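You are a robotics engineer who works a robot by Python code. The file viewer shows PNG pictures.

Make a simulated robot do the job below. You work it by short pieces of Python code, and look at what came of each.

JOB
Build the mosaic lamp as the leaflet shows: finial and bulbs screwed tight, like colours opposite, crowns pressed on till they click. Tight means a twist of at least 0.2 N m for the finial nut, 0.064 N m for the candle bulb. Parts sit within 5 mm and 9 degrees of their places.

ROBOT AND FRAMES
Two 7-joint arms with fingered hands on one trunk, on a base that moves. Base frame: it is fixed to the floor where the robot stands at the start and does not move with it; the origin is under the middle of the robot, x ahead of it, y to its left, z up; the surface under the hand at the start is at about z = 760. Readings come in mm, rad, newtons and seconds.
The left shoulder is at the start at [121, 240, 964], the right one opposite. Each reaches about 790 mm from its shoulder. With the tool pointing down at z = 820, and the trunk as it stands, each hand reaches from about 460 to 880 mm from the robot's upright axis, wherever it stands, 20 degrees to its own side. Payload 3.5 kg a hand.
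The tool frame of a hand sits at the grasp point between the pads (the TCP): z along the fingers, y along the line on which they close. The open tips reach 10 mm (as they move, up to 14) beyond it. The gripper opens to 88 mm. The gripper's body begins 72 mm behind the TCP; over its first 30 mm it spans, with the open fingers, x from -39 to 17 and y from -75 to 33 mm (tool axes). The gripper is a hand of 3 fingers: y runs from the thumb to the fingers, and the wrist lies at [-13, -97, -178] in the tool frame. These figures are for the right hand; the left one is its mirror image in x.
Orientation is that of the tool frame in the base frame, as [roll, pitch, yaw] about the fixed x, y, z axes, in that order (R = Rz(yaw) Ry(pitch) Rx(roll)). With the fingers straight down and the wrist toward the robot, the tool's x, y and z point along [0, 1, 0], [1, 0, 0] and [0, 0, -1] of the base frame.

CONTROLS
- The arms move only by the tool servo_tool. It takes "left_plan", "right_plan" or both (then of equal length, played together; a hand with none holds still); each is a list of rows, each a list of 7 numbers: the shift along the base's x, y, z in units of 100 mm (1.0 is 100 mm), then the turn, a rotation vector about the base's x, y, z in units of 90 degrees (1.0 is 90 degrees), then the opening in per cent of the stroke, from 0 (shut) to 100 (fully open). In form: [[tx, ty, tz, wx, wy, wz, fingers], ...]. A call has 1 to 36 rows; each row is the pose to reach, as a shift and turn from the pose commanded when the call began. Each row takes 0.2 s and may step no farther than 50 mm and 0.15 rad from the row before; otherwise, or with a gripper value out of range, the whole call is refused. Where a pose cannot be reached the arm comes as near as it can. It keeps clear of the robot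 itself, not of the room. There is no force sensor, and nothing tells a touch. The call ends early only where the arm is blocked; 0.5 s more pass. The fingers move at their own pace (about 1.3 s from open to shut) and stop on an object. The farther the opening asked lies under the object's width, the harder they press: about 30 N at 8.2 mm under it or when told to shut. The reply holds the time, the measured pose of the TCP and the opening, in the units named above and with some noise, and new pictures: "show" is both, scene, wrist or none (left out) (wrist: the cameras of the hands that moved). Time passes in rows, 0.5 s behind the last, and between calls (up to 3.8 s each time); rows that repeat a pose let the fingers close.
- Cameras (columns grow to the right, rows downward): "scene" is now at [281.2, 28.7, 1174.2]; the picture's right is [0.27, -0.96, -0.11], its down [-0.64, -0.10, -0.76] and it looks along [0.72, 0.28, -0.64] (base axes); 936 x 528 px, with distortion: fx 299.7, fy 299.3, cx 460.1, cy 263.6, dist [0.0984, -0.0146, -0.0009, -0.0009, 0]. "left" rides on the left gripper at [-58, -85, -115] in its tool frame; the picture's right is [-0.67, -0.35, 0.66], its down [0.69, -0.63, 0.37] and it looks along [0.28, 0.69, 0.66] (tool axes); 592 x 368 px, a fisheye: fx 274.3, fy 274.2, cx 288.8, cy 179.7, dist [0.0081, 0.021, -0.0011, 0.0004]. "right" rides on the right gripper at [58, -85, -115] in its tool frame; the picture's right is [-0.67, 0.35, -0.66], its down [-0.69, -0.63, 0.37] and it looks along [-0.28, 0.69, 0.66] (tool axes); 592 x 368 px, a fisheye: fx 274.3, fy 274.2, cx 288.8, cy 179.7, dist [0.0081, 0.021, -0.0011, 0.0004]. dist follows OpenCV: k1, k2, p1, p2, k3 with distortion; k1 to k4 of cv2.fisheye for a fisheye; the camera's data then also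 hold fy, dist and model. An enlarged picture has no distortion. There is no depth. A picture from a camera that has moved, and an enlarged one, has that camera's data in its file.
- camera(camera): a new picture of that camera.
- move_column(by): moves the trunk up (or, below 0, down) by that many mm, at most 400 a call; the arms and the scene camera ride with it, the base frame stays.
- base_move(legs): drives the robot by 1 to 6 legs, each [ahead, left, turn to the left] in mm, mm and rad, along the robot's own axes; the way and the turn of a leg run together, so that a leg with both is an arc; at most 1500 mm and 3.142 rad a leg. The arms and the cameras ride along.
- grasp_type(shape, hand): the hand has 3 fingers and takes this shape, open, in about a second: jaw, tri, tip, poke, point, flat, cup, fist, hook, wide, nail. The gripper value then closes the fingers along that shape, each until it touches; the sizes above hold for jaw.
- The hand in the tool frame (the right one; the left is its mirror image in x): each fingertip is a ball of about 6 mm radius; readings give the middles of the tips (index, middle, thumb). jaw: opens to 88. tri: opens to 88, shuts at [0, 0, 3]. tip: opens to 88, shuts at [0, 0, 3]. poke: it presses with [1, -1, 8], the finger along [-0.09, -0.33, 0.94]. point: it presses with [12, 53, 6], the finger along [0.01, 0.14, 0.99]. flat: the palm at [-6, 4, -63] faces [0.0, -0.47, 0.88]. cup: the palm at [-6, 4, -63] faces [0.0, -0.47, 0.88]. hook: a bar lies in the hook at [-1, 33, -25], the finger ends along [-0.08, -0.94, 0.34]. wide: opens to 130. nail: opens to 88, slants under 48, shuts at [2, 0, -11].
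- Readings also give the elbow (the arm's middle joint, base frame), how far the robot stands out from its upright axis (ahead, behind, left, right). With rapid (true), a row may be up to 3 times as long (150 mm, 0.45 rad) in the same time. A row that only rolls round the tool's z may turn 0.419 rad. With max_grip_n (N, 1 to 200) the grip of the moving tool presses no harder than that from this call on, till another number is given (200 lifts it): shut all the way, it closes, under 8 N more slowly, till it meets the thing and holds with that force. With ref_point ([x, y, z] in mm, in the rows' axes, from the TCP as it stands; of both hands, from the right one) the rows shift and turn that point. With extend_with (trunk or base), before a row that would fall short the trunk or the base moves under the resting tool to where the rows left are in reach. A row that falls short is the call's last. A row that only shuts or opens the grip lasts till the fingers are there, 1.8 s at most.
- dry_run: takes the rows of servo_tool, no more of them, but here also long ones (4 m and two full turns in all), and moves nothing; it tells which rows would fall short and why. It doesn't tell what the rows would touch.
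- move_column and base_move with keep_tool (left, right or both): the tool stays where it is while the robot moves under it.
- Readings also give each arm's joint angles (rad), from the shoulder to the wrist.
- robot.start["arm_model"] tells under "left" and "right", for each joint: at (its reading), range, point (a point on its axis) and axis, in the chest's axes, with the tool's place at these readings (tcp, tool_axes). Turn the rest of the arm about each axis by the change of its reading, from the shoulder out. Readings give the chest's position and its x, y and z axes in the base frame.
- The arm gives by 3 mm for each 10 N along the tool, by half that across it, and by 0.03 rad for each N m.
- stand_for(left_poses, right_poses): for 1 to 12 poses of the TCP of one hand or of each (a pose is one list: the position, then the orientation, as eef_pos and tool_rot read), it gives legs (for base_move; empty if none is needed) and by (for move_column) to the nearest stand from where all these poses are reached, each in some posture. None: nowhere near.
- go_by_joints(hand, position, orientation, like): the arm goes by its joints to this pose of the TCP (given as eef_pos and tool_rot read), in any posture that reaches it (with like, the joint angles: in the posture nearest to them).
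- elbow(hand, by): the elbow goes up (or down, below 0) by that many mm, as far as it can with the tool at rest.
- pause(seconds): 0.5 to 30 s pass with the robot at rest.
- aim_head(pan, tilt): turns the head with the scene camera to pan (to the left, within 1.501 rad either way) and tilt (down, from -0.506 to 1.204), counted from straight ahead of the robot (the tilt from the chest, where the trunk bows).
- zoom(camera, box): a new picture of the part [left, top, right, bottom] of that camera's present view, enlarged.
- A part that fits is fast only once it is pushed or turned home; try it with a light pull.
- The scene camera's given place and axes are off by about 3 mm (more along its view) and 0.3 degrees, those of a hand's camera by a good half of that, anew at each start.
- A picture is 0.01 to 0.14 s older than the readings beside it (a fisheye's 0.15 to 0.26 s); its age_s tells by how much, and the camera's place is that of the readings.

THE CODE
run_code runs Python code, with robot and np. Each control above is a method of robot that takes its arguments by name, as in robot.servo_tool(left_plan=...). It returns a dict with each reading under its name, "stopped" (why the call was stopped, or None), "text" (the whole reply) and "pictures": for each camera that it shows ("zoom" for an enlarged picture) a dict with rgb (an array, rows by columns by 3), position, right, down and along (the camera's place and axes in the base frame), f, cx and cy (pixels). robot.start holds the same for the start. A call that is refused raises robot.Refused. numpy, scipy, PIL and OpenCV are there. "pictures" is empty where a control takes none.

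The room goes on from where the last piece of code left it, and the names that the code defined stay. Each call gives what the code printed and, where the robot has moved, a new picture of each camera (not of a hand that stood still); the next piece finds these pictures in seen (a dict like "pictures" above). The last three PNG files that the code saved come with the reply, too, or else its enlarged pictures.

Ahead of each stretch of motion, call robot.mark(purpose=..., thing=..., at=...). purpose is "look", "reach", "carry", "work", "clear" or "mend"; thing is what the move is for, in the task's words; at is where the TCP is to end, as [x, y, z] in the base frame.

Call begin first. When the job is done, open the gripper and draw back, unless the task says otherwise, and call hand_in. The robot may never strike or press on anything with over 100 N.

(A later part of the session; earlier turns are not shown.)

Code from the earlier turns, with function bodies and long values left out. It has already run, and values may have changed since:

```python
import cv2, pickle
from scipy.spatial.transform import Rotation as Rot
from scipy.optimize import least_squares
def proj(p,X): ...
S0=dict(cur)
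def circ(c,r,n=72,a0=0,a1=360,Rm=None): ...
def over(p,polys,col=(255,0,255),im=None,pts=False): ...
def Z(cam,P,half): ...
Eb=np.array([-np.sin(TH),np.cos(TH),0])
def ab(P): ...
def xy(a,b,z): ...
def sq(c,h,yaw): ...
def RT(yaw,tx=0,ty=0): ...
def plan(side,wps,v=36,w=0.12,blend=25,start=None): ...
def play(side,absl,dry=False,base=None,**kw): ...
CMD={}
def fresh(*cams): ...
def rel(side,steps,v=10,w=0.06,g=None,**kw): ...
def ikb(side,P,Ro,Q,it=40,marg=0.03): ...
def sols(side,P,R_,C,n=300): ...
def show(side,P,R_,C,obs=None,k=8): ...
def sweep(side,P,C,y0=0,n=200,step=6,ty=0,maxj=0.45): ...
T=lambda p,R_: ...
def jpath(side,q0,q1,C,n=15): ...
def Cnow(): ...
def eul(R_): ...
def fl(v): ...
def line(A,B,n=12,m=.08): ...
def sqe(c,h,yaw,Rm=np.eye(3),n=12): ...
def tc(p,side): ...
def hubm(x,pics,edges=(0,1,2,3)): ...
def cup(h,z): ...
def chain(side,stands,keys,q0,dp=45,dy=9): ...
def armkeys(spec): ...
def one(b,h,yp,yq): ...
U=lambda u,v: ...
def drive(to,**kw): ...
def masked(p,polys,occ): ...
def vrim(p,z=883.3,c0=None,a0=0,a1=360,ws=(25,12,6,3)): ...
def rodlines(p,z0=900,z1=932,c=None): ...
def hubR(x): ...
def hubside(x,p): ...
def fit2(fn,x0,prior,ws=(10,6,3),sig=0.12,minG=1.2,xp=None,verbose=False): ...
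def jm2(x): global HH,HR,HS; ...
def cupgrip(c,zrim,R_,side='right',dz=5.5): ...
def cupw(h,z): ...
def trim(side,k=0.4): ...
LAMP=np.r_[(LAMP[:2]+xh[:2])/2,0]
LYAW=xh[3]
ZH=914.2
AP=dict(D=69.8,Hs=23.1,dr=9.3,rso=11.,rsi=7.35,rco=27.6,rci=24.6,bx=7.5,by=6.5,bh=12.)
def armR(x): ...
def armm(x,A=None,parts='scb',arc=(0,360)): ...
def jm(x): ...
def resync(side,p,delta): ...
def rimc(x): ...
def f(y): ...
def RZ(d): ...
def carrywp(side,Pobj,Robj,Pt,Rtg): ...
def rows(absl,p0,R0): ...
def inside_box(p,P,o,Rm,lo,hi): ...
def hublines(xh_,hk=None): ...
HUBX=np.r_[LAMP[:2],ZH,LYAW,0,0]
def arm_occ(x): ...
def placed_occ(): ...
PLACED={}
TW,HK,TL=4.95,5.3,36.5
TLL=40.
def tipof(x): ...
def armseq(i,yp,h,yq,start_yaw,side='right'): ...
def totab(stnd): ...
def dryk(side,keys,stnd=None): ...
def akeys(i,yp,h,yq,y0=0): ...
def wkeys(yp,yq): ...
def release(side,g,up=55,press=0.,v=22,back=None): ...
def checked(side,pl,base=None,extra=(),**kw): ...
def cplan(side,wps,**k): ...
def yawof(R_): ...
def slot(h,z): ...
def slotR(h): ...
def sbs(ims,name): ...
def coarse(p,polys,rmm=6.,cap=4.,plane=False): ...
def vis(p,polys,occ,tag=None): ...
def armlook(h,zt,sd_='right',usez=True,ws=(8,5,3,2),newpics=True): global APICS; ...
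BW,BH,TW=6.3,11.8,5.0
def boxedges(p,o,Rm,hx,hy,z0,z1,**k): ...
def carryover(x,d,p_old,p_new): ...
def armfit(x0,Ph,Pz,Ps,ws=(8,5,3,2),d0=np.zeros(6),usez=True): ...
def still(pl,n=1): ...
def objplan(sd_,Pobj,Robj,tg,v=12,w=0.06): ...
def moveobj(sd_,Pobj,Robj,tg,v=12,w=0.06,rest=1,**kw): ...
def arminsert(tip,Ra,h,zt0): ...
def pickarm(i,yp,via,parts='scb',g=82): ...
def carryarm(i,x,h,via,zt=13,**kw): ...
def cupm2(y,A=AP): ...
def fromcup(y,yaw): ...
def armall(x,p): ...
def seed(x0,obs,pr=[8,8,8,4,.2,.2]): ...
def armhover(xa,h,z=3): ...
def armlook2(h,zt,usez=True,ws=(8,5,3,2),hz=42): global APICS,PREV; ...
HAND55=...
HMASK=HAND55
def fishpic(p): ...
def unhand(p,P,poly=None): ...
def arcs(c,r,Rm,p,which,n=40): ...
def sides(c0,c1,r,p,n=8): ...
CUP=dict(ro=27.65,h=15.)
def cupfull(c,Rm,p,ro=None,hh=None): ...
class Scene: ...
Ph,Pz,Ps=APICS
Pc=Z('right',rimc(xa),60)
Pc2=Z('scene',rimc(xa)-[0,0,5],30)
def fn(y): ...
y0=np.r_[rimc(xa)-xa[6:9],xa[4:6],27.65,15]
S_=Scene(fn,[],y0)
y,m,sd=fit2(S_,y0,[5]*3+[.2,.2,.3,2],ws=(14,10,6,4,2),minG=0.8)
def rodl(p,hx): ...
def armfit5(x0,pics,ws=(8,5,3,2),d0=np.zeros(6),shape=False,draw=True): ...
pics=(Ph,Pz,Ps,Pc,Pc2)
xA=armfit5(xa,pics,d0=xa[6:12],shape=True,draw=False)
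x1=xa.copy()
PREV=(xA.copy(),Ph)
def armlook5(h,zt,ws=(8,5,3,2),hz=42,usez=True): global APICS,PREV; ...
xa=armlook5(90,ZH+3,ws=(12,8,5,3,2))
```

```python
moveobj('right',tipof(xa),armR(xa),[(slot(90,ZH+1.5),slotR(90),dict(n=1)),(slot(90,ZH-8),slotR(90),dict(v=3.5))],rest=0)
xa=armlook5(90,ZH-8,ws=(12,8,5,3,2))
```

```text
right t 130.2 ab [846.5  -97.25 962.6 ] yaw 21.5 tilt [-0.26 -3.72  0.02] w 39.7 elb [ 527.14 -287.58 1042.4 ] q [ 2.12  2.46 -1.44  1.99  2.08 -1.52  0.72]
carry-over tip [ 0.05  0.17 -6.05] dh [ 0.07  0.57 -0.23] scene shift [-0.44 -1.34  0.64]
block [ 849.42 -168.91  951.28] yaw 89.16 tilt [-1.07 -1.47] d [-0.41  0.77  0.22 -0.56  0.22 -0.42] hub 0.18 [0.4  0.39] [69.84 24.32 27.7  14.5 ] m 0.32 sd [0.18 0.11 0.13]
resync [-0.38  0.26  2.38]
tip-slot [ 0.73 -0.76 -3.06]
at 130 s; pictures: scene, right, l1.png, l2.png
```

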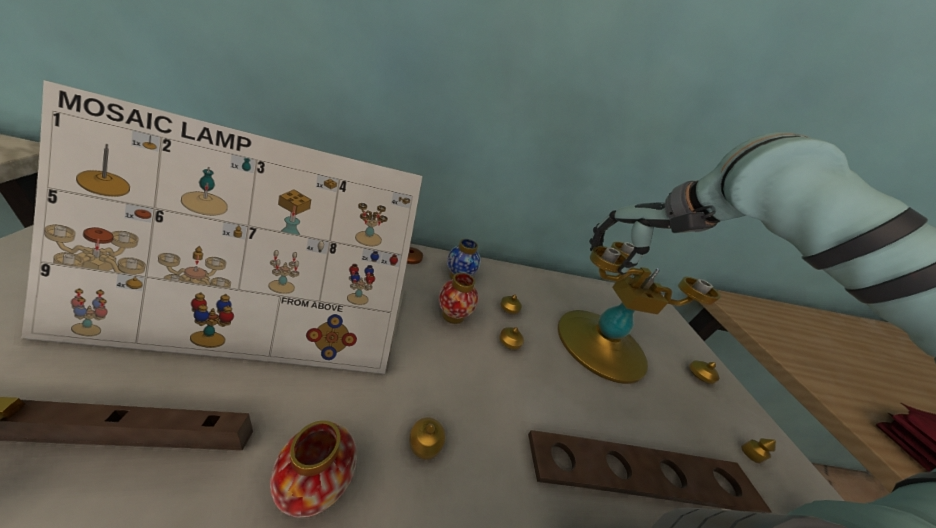

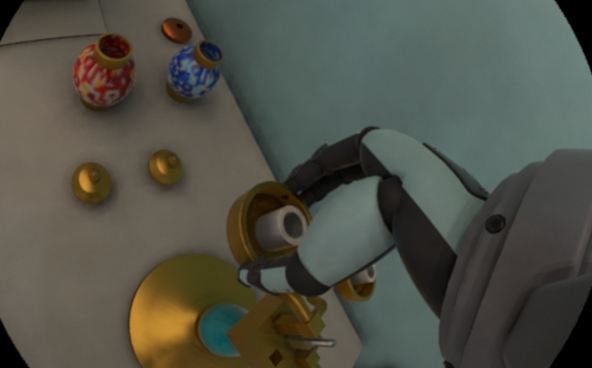

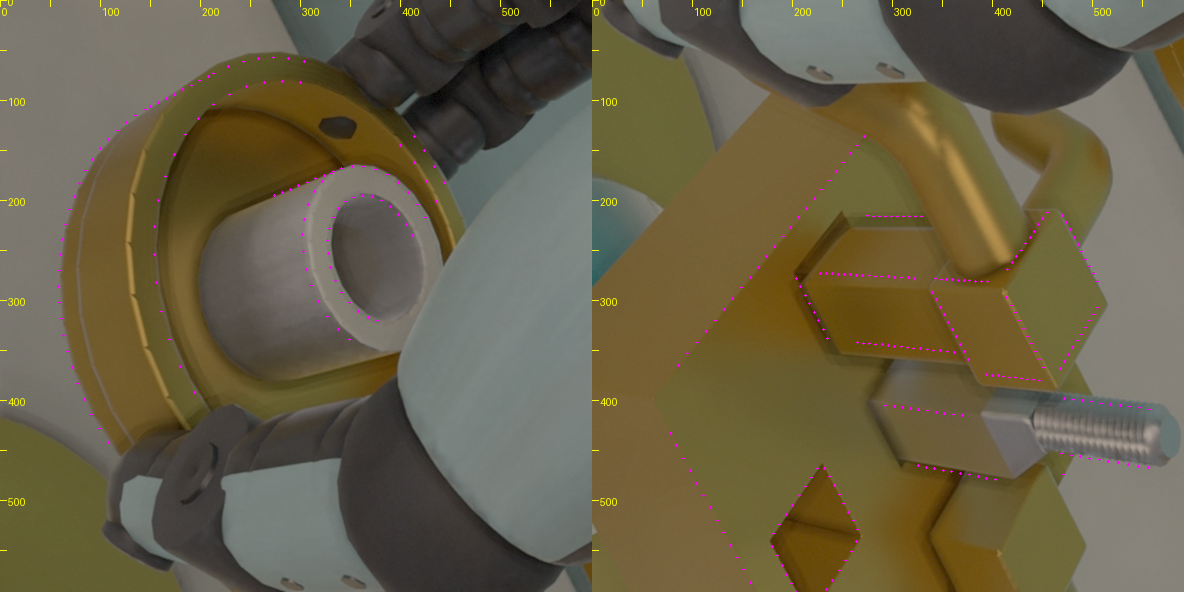

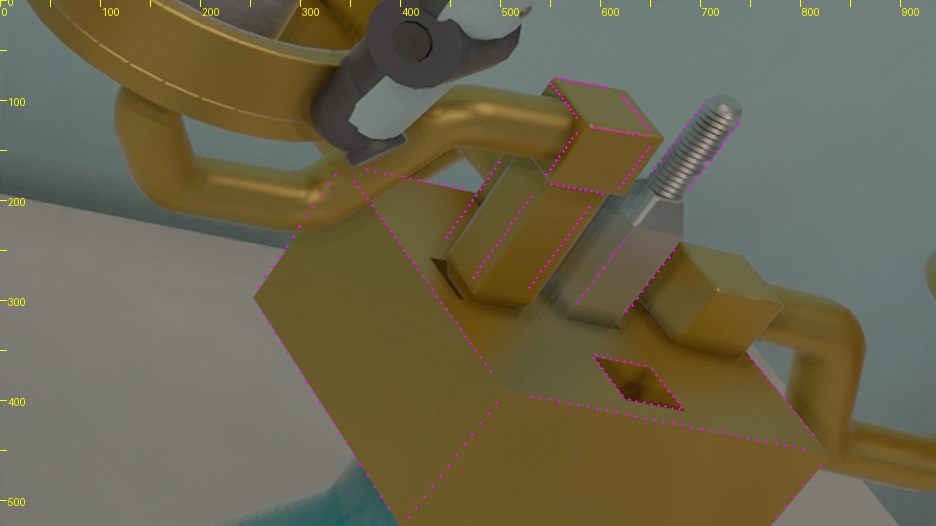

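```python
Pq=Z('scene',slot(90,ZH+6),11);Pw=Z('right',slot(90,ZH+8),22)
over(Pq,[l_-xa[9:12] for l_ in hublines(HUBX)],pts=True).save('l1.png');over(Pw,[l_-xa[6:9] for l_ in hublines(HUBX)],pts=True).save('l2.png')
```

```text
at 130 s; pictures: l1.png, l2.png
```

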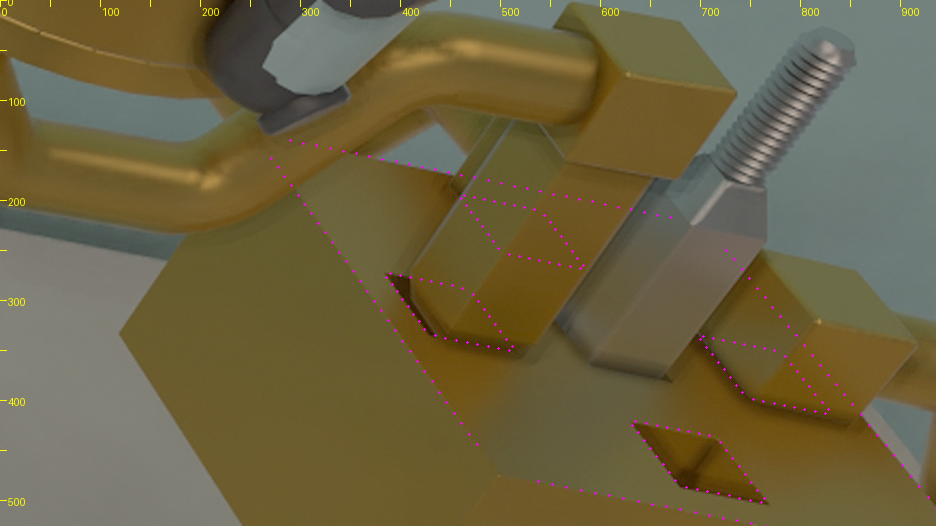

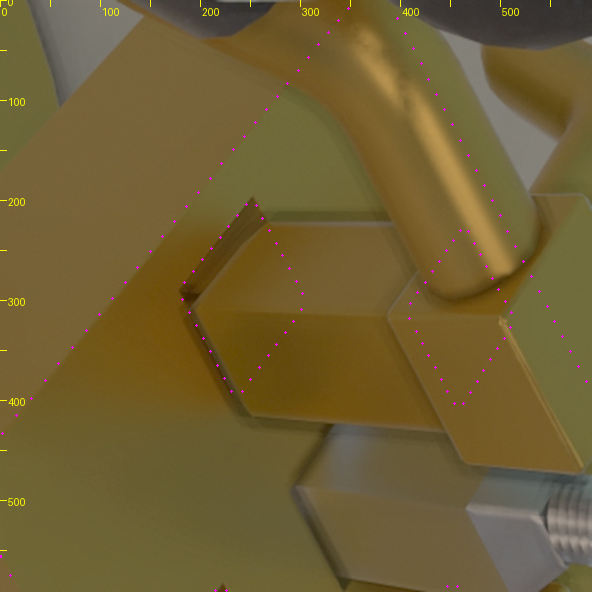

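```python
def off(p,d): q=dict(p);q['position']=p['position']+d;return q
Pq_,Pw_,Pc_=off(Pq,xa[9:12]),off(Pw,xa[6:9]),off(APICS[3],xa[6:9])
def f(x):
    tl=x[6];W=lambda q:x[:3]+np.array(q,float)@armR(x).T;b=6.3
    r1=proj(Pw_,W([[5,5,-tl],[-5,5,-tl],[5,-5,-tl],[b,b,-11.8],[-b,b,-11.8],[b,b,0]]))-[(195,308),(250,413),(265,224),(388,316),(465,462),(503,321)]
    r2=proj(Pq_,W([[5,5,-tl],[-5,5,-tl],[5,-5,-tl],[b,b,-11.8],[-b,b,-11.8],[b,b,0],[-b,b,0],[b,-b,0]]))-[(447,328),(531,341),(411,272),(568,160),(680,179),(627,75),(738,93),(570,3)]
    r3=proj(Pc_,W([[AP['D'],0,AP['Hs']]]))-[(377,256)]
    return np.r_[r1.ravel()/10,r2.ravel()/8,r3.ravel()/4]
s_=least_squares(f,np.r_[xa[:6],36.5]);xs=s_.x;print(ab(xs[:3]),xs[3]-13.28,np.degrees(xs[4:6]),xs[6],s_.fun)
print('chamfer start - slot',ab(xs[:3]+armR(xs)@[0,0,-xs[6]]-slot(90,ZH)))
xb=armfit5(xs[:6],APICS,ws=(4,3,2),d0=xa[6:12]);print('tip-slot',ab(tipof(xb)-slot(90,ZH)))
```

```text
[ 848.51 -169.31  952.22] 88.42641878654041 [-1.79 -1.18] 36.46394637899742 [ 0.02  0.08  0.15  0.27  0.25 -0.16 -0.27 -0.12 -0.16  0.14 -0.36 -0.16  0.12  0.24  0.39  0.53 -0.33 -0.23 -0.33 -0.08 -0.4   0.08 -0.03 -0.44
  0.19 -0.1   0.19 -0.58  0.06  0.27]
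chamfer start - slot [-0.54 -1.47  1.42]
block [ 848.61 -169.21  951.99] yaw 88.45 tilt [-1.86 -0.93] d [-0.36  0.7   0.16 -0.44  0.29 -0.41] hub 0.22 [0.36 0.42] [69.86 24.3  27.7  14.49] m 0.29 sd [0.12 0.08 0.1 ]
tip-slot [-0.58 -1.51 -2.34]
at 130 s; pictures: l1.png, l2.png
```

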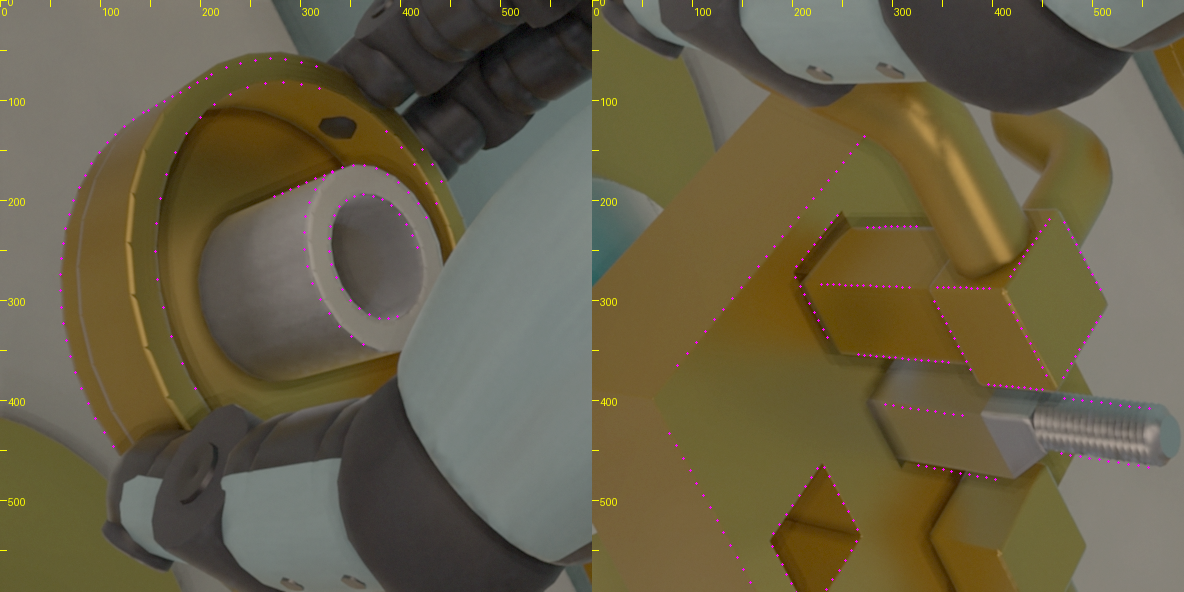

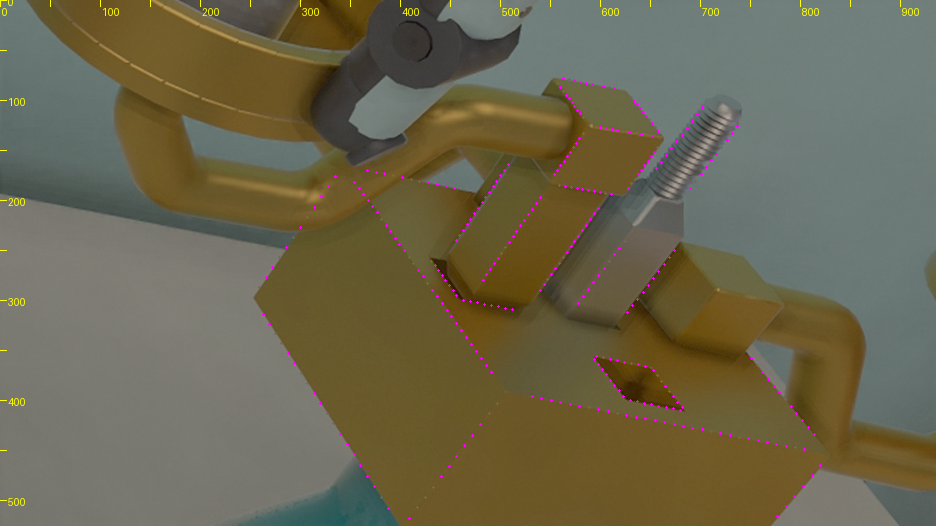

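```python
robot.mark(purpose='mend',thing='lamp arm 4',at=fl(cupw(90,940)))
HUBX[3:6]=[LYAW-.2,.009,.017];PREV=(xb.copy(),APICS[0])
moveobj('right',tipof(xb),armR(xb),[(slot(90,ZH+2.5)+0.3*Eb,slotR(90),dict(n=2))],rest=2)
xa=armlook5(90,ZH+2,ws=(14,10,7,5,3,2))
```

```text
right t 131.5 ab [848.33 -98.61 969.1 ] yaw 22.7 tilt [-0.21 -0.69  0.  ] w 39.6 elb [ 530.83 -286.29 1043.4 ] q [ 2.13  2.46 -1.43  1.94  2.16 -1.53  0.68]
carry-over tip [-0.35  0.57  1.08] dh [-0.36  0.57 -1.27] scene shift [ 0.68  1.43 -0.25]
block [ 852.44 -169.49  953.17] yaw 91.91 tilt [1.9  2.57] d [ 0.24  0.14 -2.17 -0.83  0.17 -0.79] hub -0.49 [0.8  1.26] [69.92 24.31 27.7  14.5 ] m 0.28 sd [0.12 0.08 0.09]
resync [ 0.01 -0.17 -2.49]
tip-slot [ 1.25  1.33 -1.33]
at 132 s; pictures: scene, right, l1.png, l2.png
```

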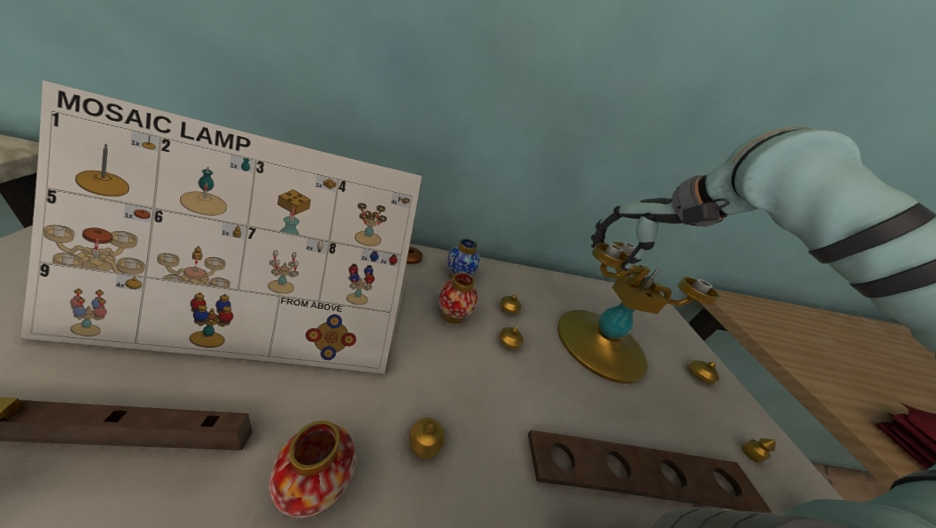

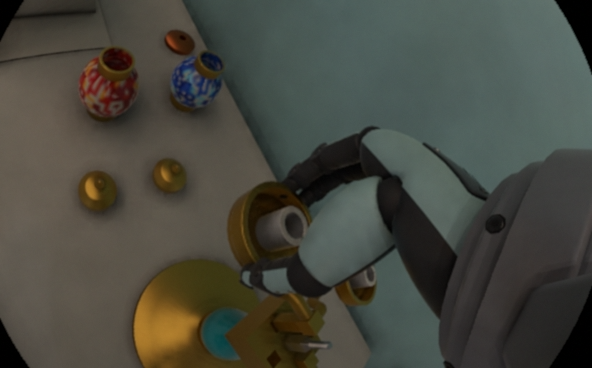

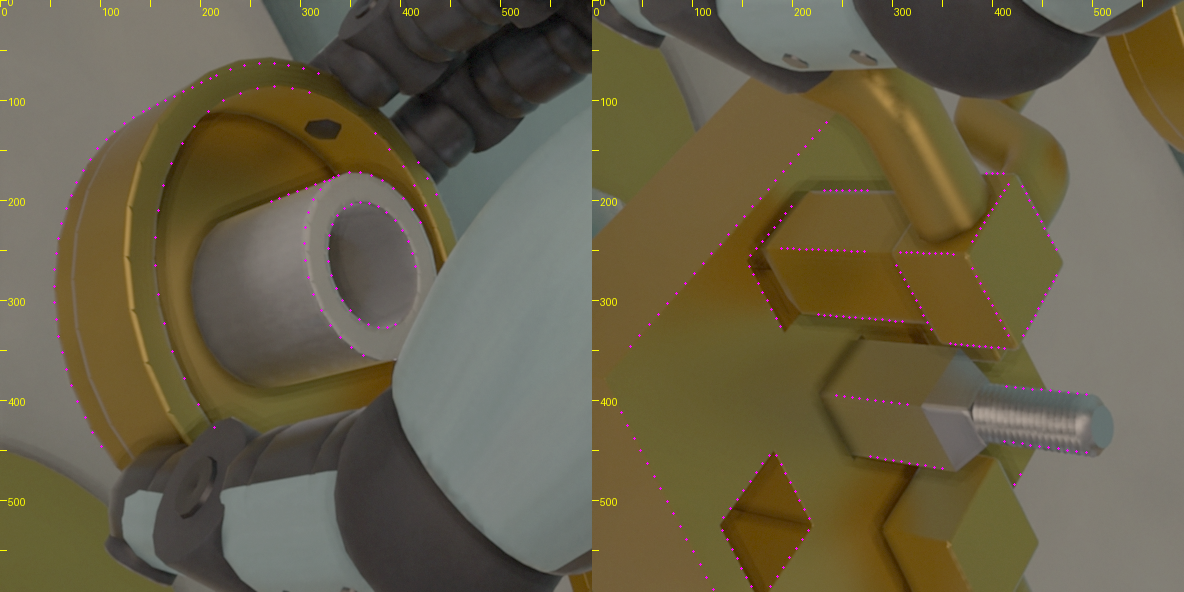

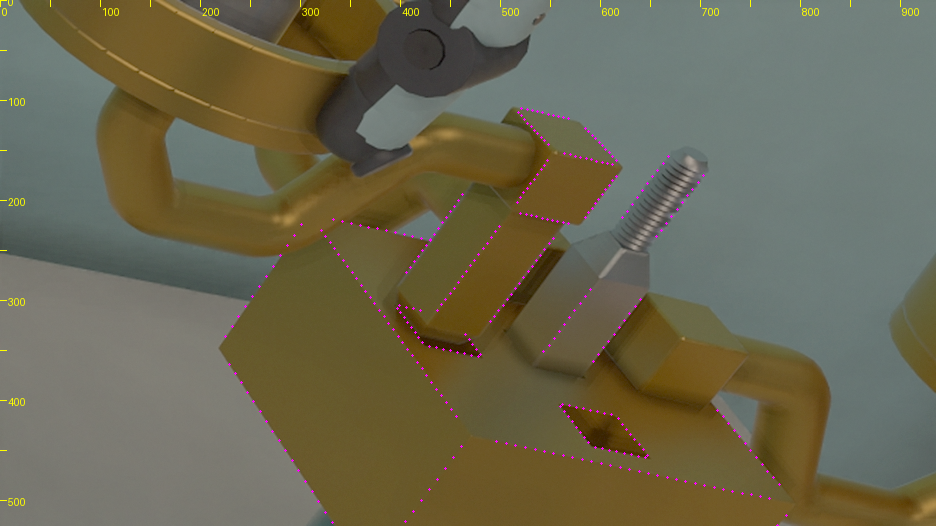

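```python
TLL=38.
moveobj('right',tipof(xa),armR(xa),[(slot(90,ZH+0.8)+0.2*Eb,slotR(90),dict(n=1.5))],rest=2)
xa=armlook5(90,ZH+0.8,ws=(12,8,5,3,2))
```

```text
right t 132.6 ab [849.34 -96.07 968.5 ] yaw 20.9 tilt [-0.72 -2.35  0.03] w 39.7 elb [ 529.92 -284.95 1045.7 ] q [ 2.11  2.46 -1.42  1.97  2.1  -1.52  0.73]
carry-over tip [0.77 0.8  1.46] dh [ 0.27  1.5  -0.8 ] scene shift [-0.28 -0.46 -0.04]
block [ 849.67 -169.17  953.34] yaw 88.78 tilt [1.42 0.94] d [ 0.49  1.17 -1.2  -0.95  0.29 -0.66] hub -0.23 [0.66 1.3 ] [69.93 24.35 27.68 14.51] m 0.26 sd [0.13 0.09 0.1 ]
resync [0.56 0.5  0.56]
tip-slot [-0.38  1.01  0.84]
at 133 s; pictures: scene, l1.png, l2.png
```

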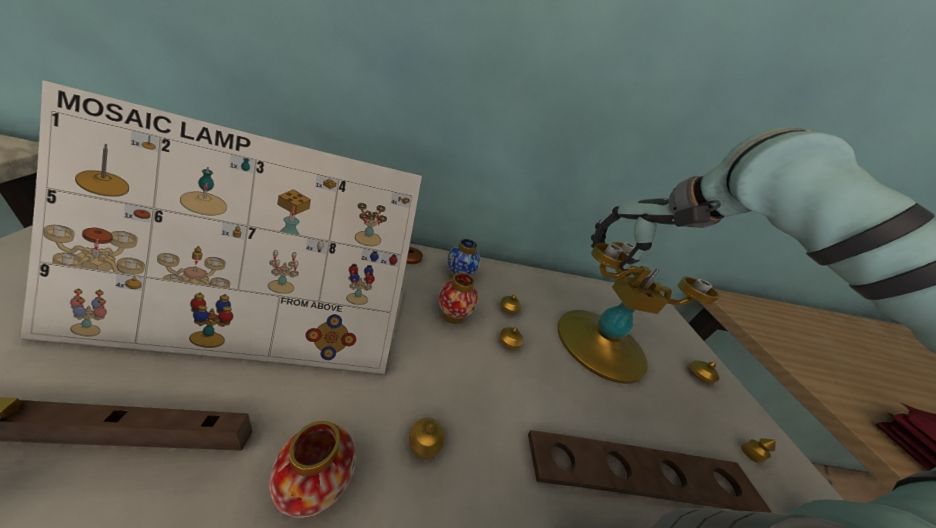

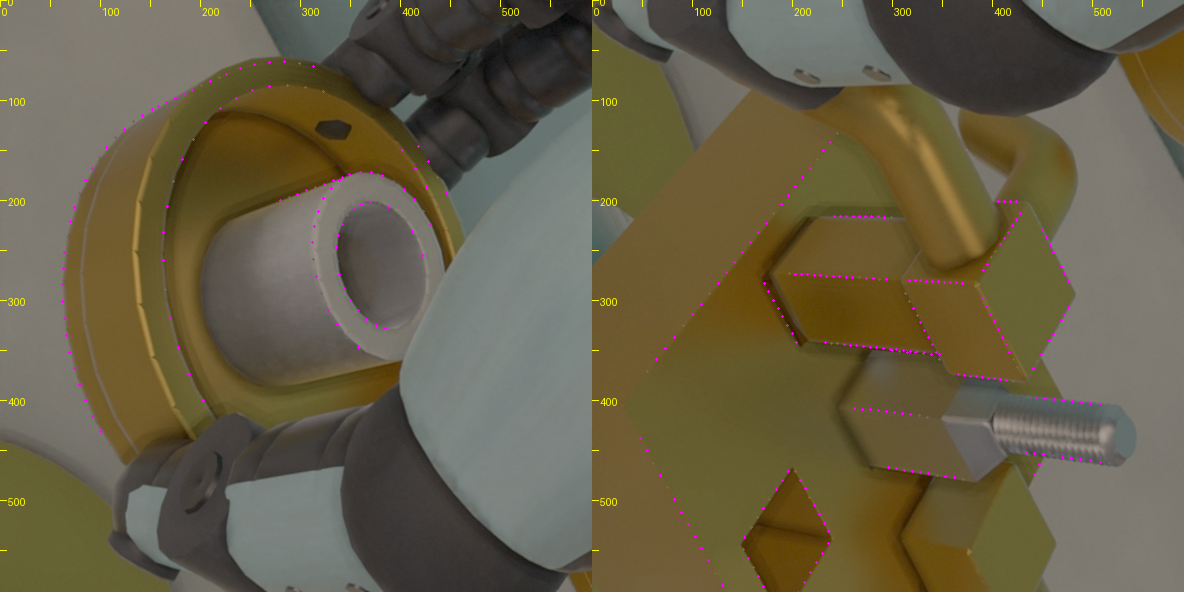

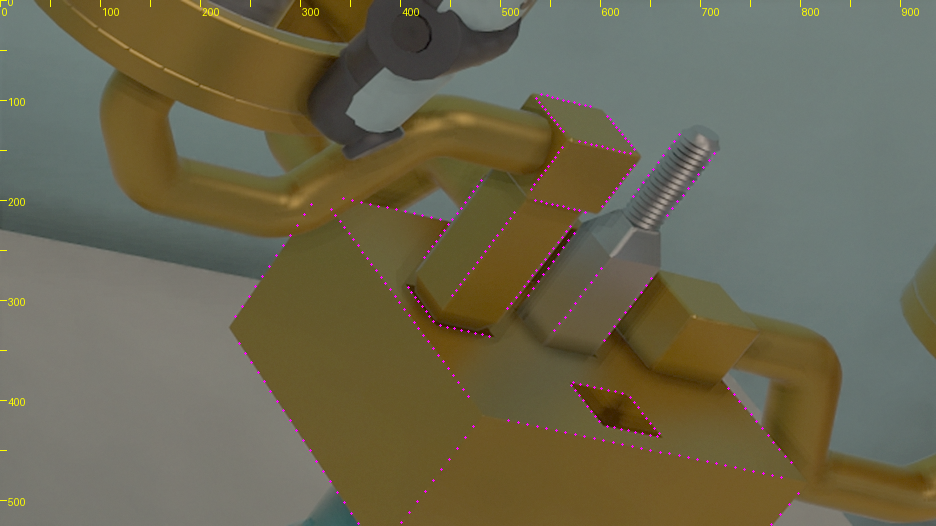

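```python
robot.mark(purpose='carry',thing='lamp arm 4',at=fl(cupw(90,940)))
moveobj('right',tipof(xa),armR(xa),[(slot(90,ZH-2)+0.6*Eb,armR(xa),dict(v=2.5)),(slot(90,ZH-8)+0.4*Eb,armR(xa),dict(v=3.5))],rest=0)
xa=armlook5(90,ZH-8,ws=(14,10,7,5,3,2))
```

```text
right t 133.9 ab [850.32 -98.46 959.  ] yaw 20.9 tilt [-0.72 -2.35  0.03] w 39.7 elb [ 524.92 -284.79 1042.5 ] q [ 2.11  2.47 -1.45  1.98  2.08 -1.48  0.72]
carry-over tip [-0.08  1.01 -6.79] dh [-1.42  1.4   1.61] scene shift [-0.34 -0.1  -0.56]
block [ 850.63 -170.33  943.1 ] yaw 88.86 tilt [1.83 1.17] d [-0.86  0.89  0.75 -1.04  0.29 -0.7 ] hub -0.34 [0.9  1.55] [69.96 24.28 27.7  14.51] m 0.31 sd [0.18 0.12 0.12]
resync [ 0.42 -0.36  0.39]
tip-slot [ 0.46  0.15 -9.49]
at 134 s; pictures: scene, right, l1.png, l2.png
```

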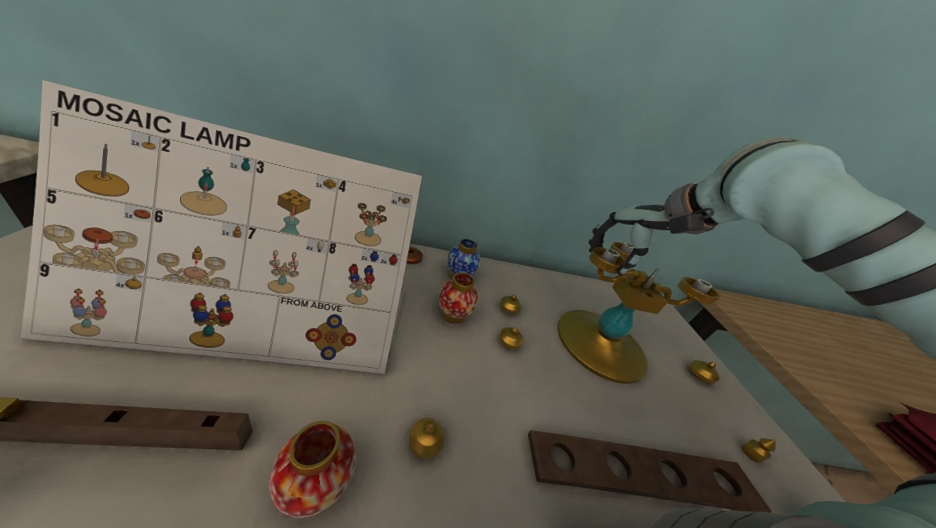

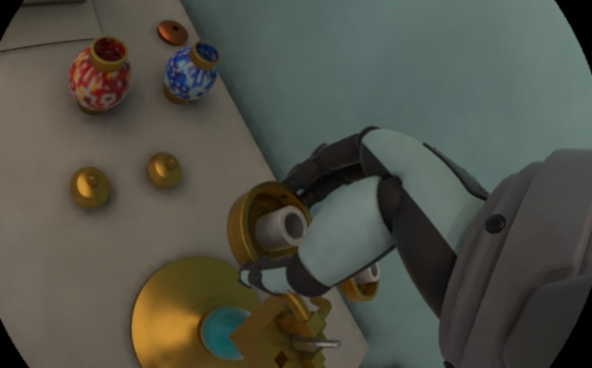

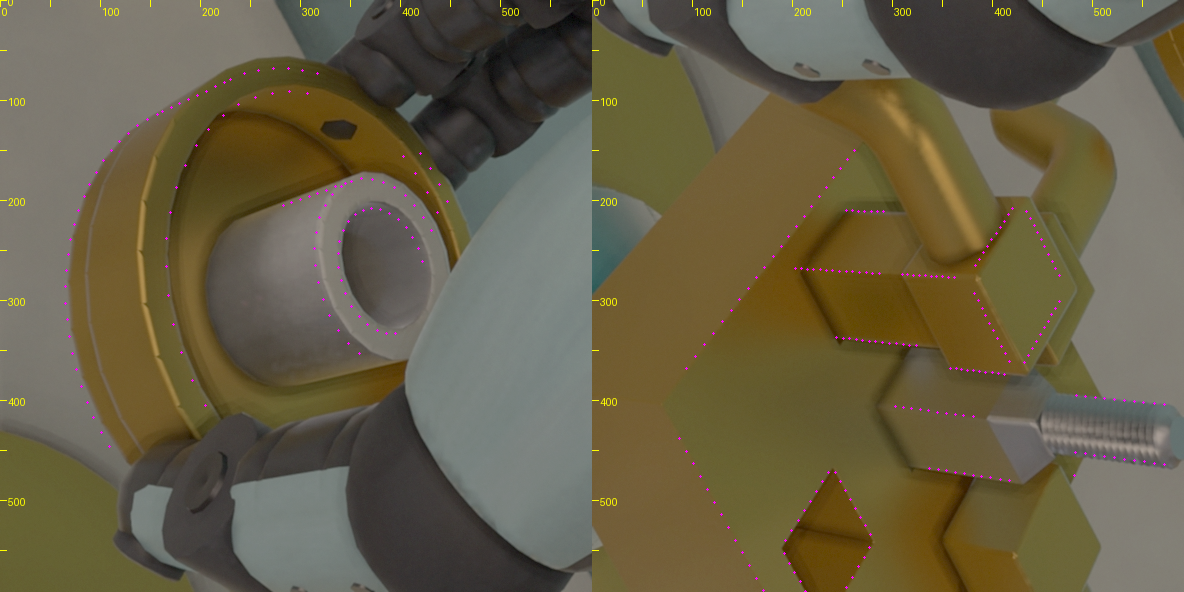

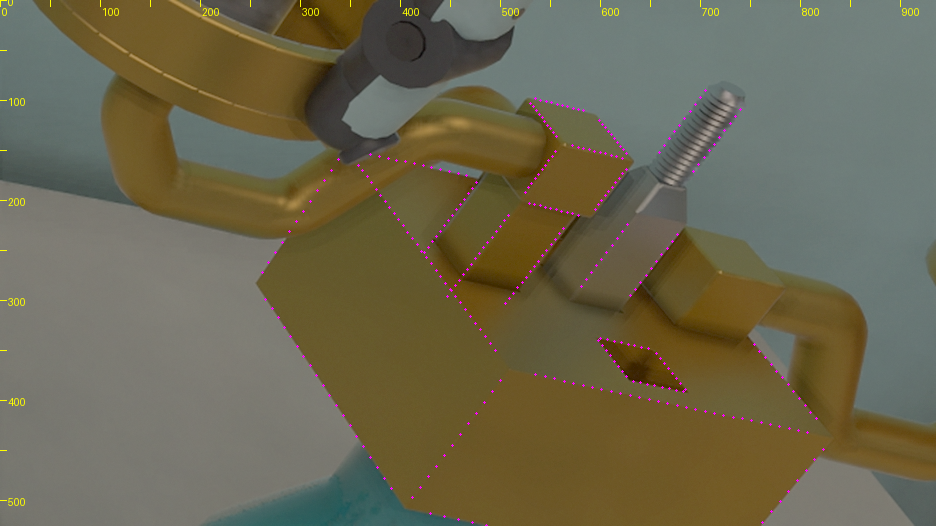

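```python
rel('right',[(xy(-.2,0.4,-18.5),None,None,dict(v=5))])
xa=armlook5(90,ZH-26,ws=(12,8,5,3,2))
```

```text
right t 135.3 ab [849.48 -97.23 941.8 ] yaw 20.9 tilt [-0.72 -2.35  0.03] w 39.7 elb [ 525.61 -287.94 1040.1 ] q [ 2.13  2.48 -1.52  2.01  2.03 -1.44  0.71]
carry-over tip [ -0.45   1.42 -25.35] dh [-1.5   0.36  2.18] scene shift [0.45 0.23 0.62]
block [ 849.78 -169.29  926.63] yaw 88.30 tilt [ 0.99 -0.06] d [-1.26  0.12  1.9  -0.55  0.02 -0.96] hub -0.26 [0.91 1.74] [69.9  24.29 27.7  14.55] m 0.28 sd [0.19 0.11 0.13]
resync [-0.42  0.38  2.55]
tip-slot [  0.29   0.46 -26.  ]
at 135 s; pictures: scene, right, l1.png, l2.png
```

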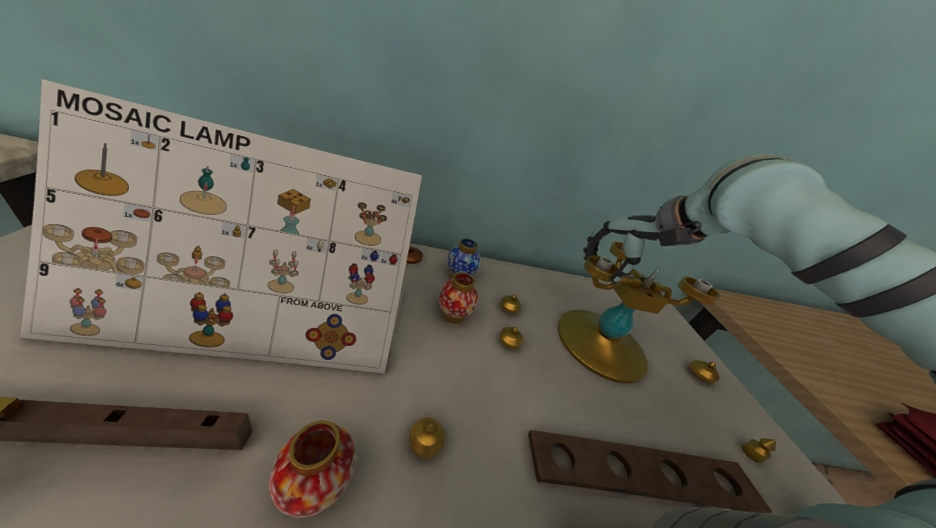

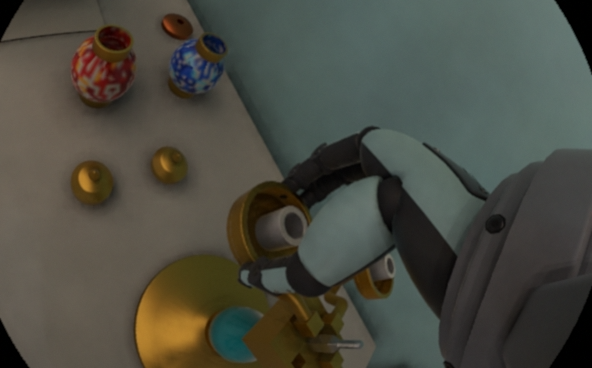

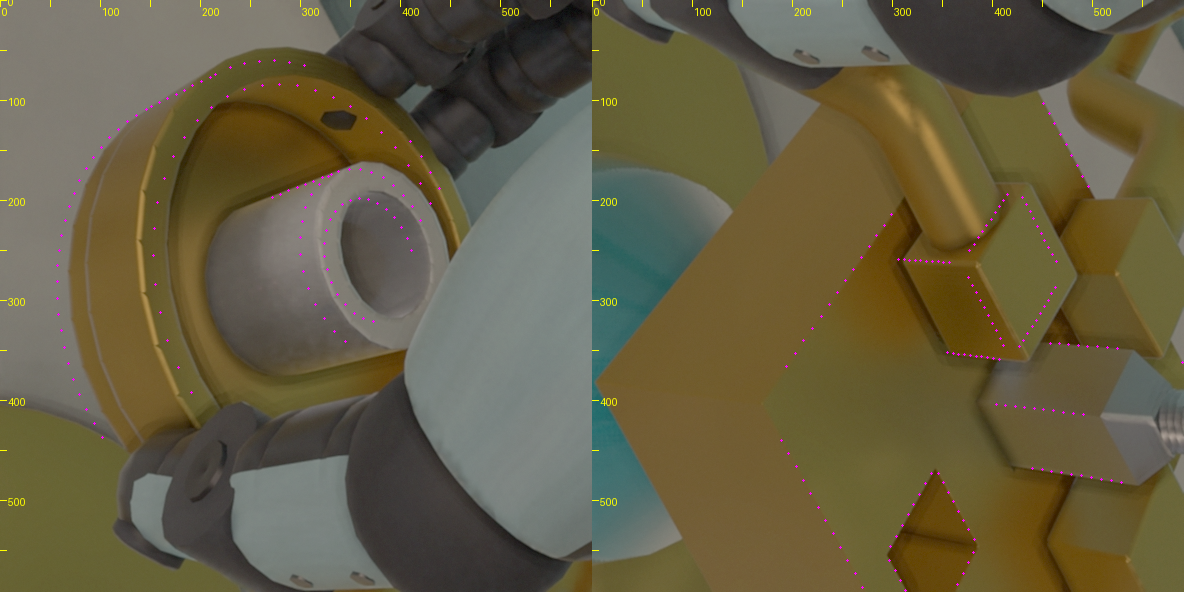

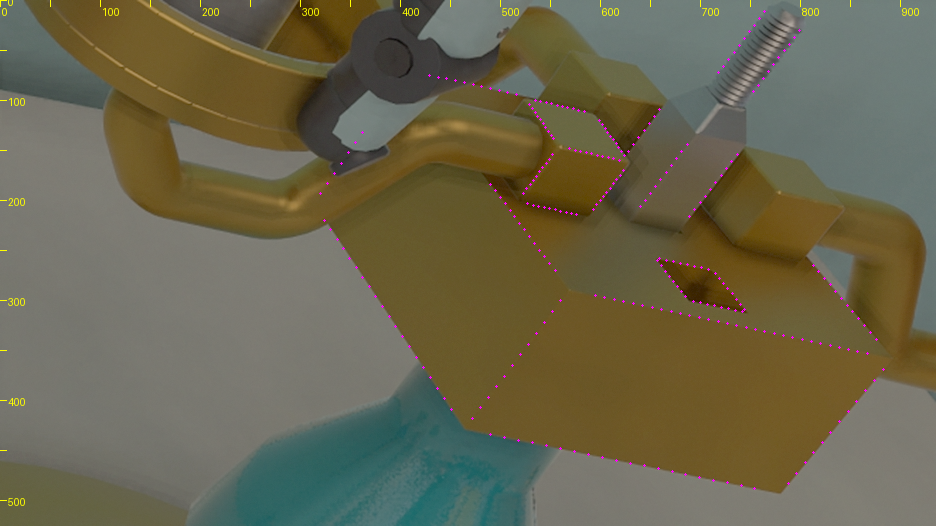

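```python
PLACED[90]=np.r_[slot(90,ZH+11.8),LYAW+90,0,0]
robot.mark(purpose='clear',thing='lamp arm 4',at=fl(CMD['right'][0]+[0,0,70]))
P,Rt=CMD['right'];pl=still([(P,Rt,84)]+plan('right',[dict(p=P+[0,0,68],v=22)],start=(P,Rt,84)));play('right',pl,base=(P,Rt));trim('right')
fresh('right','scene')
Qh=Z('right',LAMP+xy(0,45,925),85);Qs=Z('scene',LAMP+xy(0,40,925),42)
HANDOPEN=np.array([(220,300),(245,275),(283,252),(298,235),(310,205),(298,198),(282,180),(295,160),(330,140),(372,124),(592,100),(592,368),(438,368),(436,312),(400,250),(345,283),(310,298),(272,314),(228,323)],np.float32)
HMASK=HANDOPEN
def fn(x):
    dh,ds=x[6:9],x[9:12];Rm=armR(x);o=x[:3];hx=np.r_[HUBX[:3],x[12:15]];c=rimc(x);M=[]
    for p,d in[(Qh,dh),(Qs,ds)]:
        M+=[(p,l_-d,'cup') for l_ in cupfull(c,Rm,p)]+[(p,l_-d,'blk') for l_ in boxedges(p,o,Rm,6.5,6.5,-12,0)]+[(p,l_-d,'rod') for l_ in rodl(p,hx)]+[(p,l_-d,'hub') for l_ in hublines(hx)+hubside(hx,p)]
    return M
x0=np.r_[slot(90,ZH+12),LYAW+90,-.02,.005,np.zeros(6),HUBX[3:6]];xs=x0.copy();xs[6:9]=-coarse(Qh,[l_ for p,l_,t in fn(x0) if p is Qh and t=='cup'],5)
del PLACED[90];S_=Scene(fn,[o for o in arm_occ(x0) if o[0]!='tube']+placed_occ(),xs)
xl,m,sd=fit2(S_,xs,[1]*3+[2,.05,.05]+[1.2]*3+[.6]*3+[.7,.02,.02],ws=(10,7,5,3,2),xp=x0,minG=.6)
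print(ab(xl[:3]),xl[3]-13.28,np.degrees(xl[4:6]),xl[6:12],xl[12]-13.28,np.degrees(xl[13:]),m,ab(rimc(xl)),sd[:3])
PLACED[90]=xl[:6].copy();HUBX[3:6]=xl[12:15]
over(Qh,[l_ for q,l_ in S_(xl) if q is Qh],pts=True).save('l1.png');over(Qs,[l_ for q,l_ in S_(xl) if q is Qs],pts=True).save('l2.png')
for a_ in [(2,20,180,20),(2,12,180,12)]: print('  ',a_,dryk('right',akeys(*a_,y0=20)[:6]))
```

```text
right t 137.9 ab [ 849.18  -98.5  1009.2 ] yaw 20.9 tilt [-0.72 -2.35  0.03] w 75.2 elb [ 540.63 -278.74 1055.6 ] q [ 2.1   2.4  -1.29  1.88  2.21 -1.67  0.77]
[ 849.53 -168.34  926.44] 89.28263222022417 [-1.38 -0.89] [ 1.13 -0.12 -4.26 -0.73  0.04 -0.22] -0.21168792093736855 [0.16 0.37] 0.25076945120989885 [850.27 -98.06 939.88] [0.08 0.05 0.07]
   (2, 20, 180, 20) OK
   (2, 12, 180, 12) OK
at 138 s; pictures: scene, right, l1.png, l2.png
```

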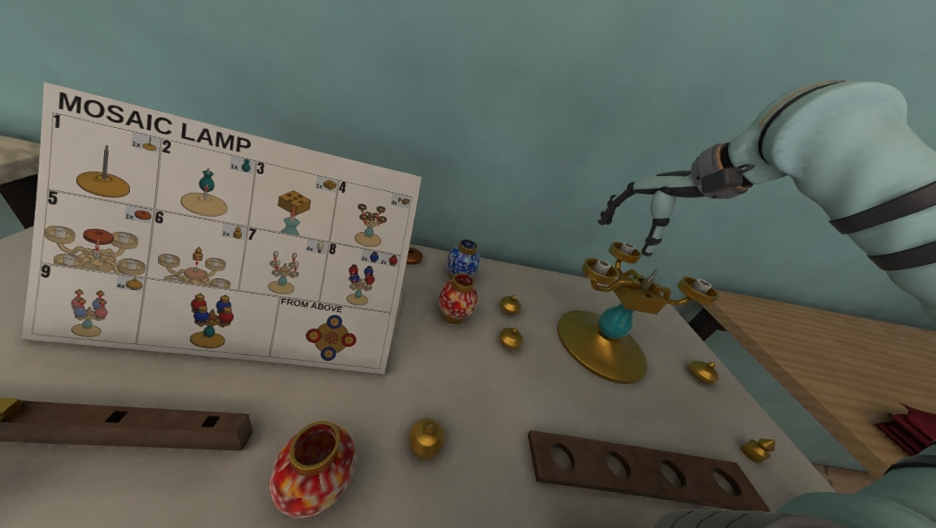

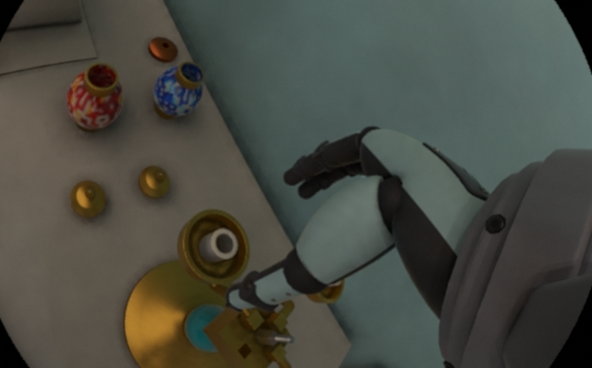

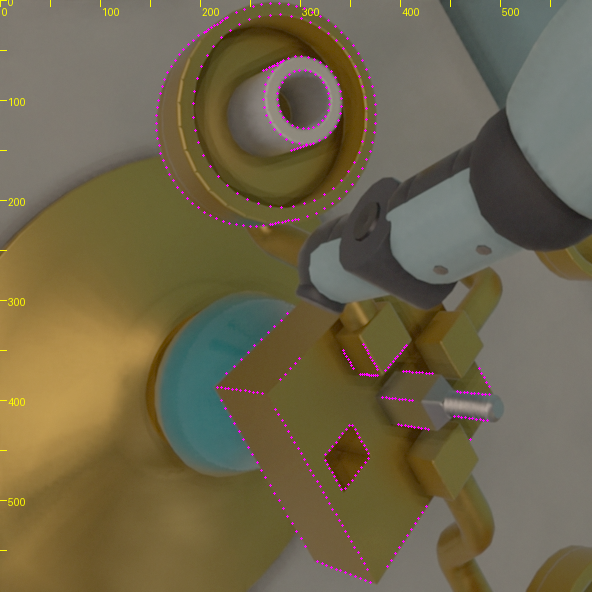

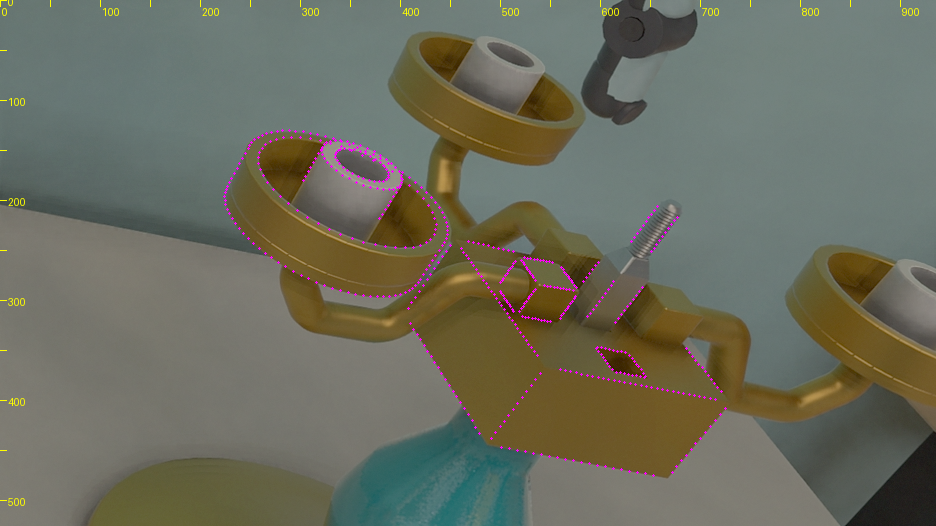

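```python
LEFTCUP=(rimc(xl),armR(xl))
for yp in (5,0,-10): print('  ',yp,dryk('right',akeys(2,yp,180,yp,y0=20)[:6]))
for stnd in [(192,170,20),(192,140,20),(192,150,16)]:
    T_=totab(stnd);print(stnd)
    for yq in (10,0):
        ks=[(xy(810,20,1020),RT(25)),(xy(690,220,1000),RT(20))]+[T_(*k) for k in [(xy(760,0,1030),RT(yq)),(cupw(180,1020),RT(yq)),(cupw(180,933),RT(yq)),(cupw(180,1010),RT(yq))]+wkeys(45,0)]
        print('  ',yq,dryk('right',ks))
```

```text
5 3|body|12.0,0.0
   0 3, 4, 5|body|30.0,0.017
   -10 3, 4, 5, 6|body|48.0,0.017
(192, 170, 20)
   10 10|the arm is stretched|18.0,0.0
   0 10|the arm is stretched|18.0,0.0
(192, 140, 20)
   10 8, 9, 10|the arm is stretched|8.0,0.017
   0 8, 9, 10|the arm is stretched|8.0,0.017
(192, 150, 16)
   10 8, 9, 10|the arm is stretched|25.0,0.035
   0 8, 9, 10|the arm is stretched|25.0,0.035
at 138 s; pictures: scene
```

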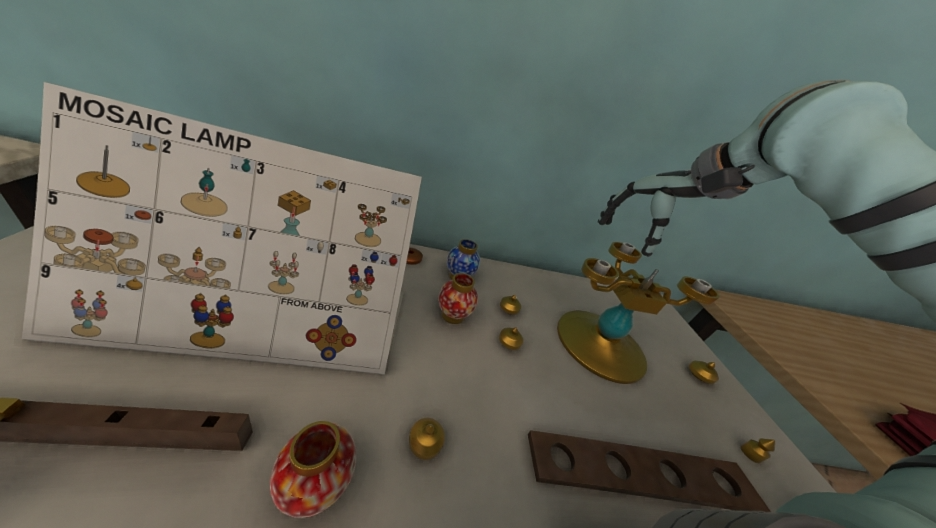

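```python
HMASK=HAND55
x=pickarm(2,14,[dict(p=xy(790,50,1020),R=RT(25)),dict(p=xy(690,230,1000),R=RT(25)),dict(p=xy(562,505,905),R=RT(16))],parts='sc',g=80)
```

```text
right t 145.9 ab [539.62 551.08 819.8 ] yaw 13.5 tilt [-0.15 -0.17  0.  ] w 41.8 elb [ 591.6   268.07 1025.5 ] q [ 2.15  0.15 -1.43  1.25  1.89 -2.13  2.69]
[[4.9, 29.0, 2.6], [-10.2, 30.1, 2.3], [-0.8, -30.2, 1.9]]
[612.92 548.27 813.63] 180.02886280914 [ 0.97 -1.76] 0.26401800247242 expected [611.51 549.89 812.52] rim below TCP 5.368156206847516
at 146 s; pictures: scene, right, l1.png
```

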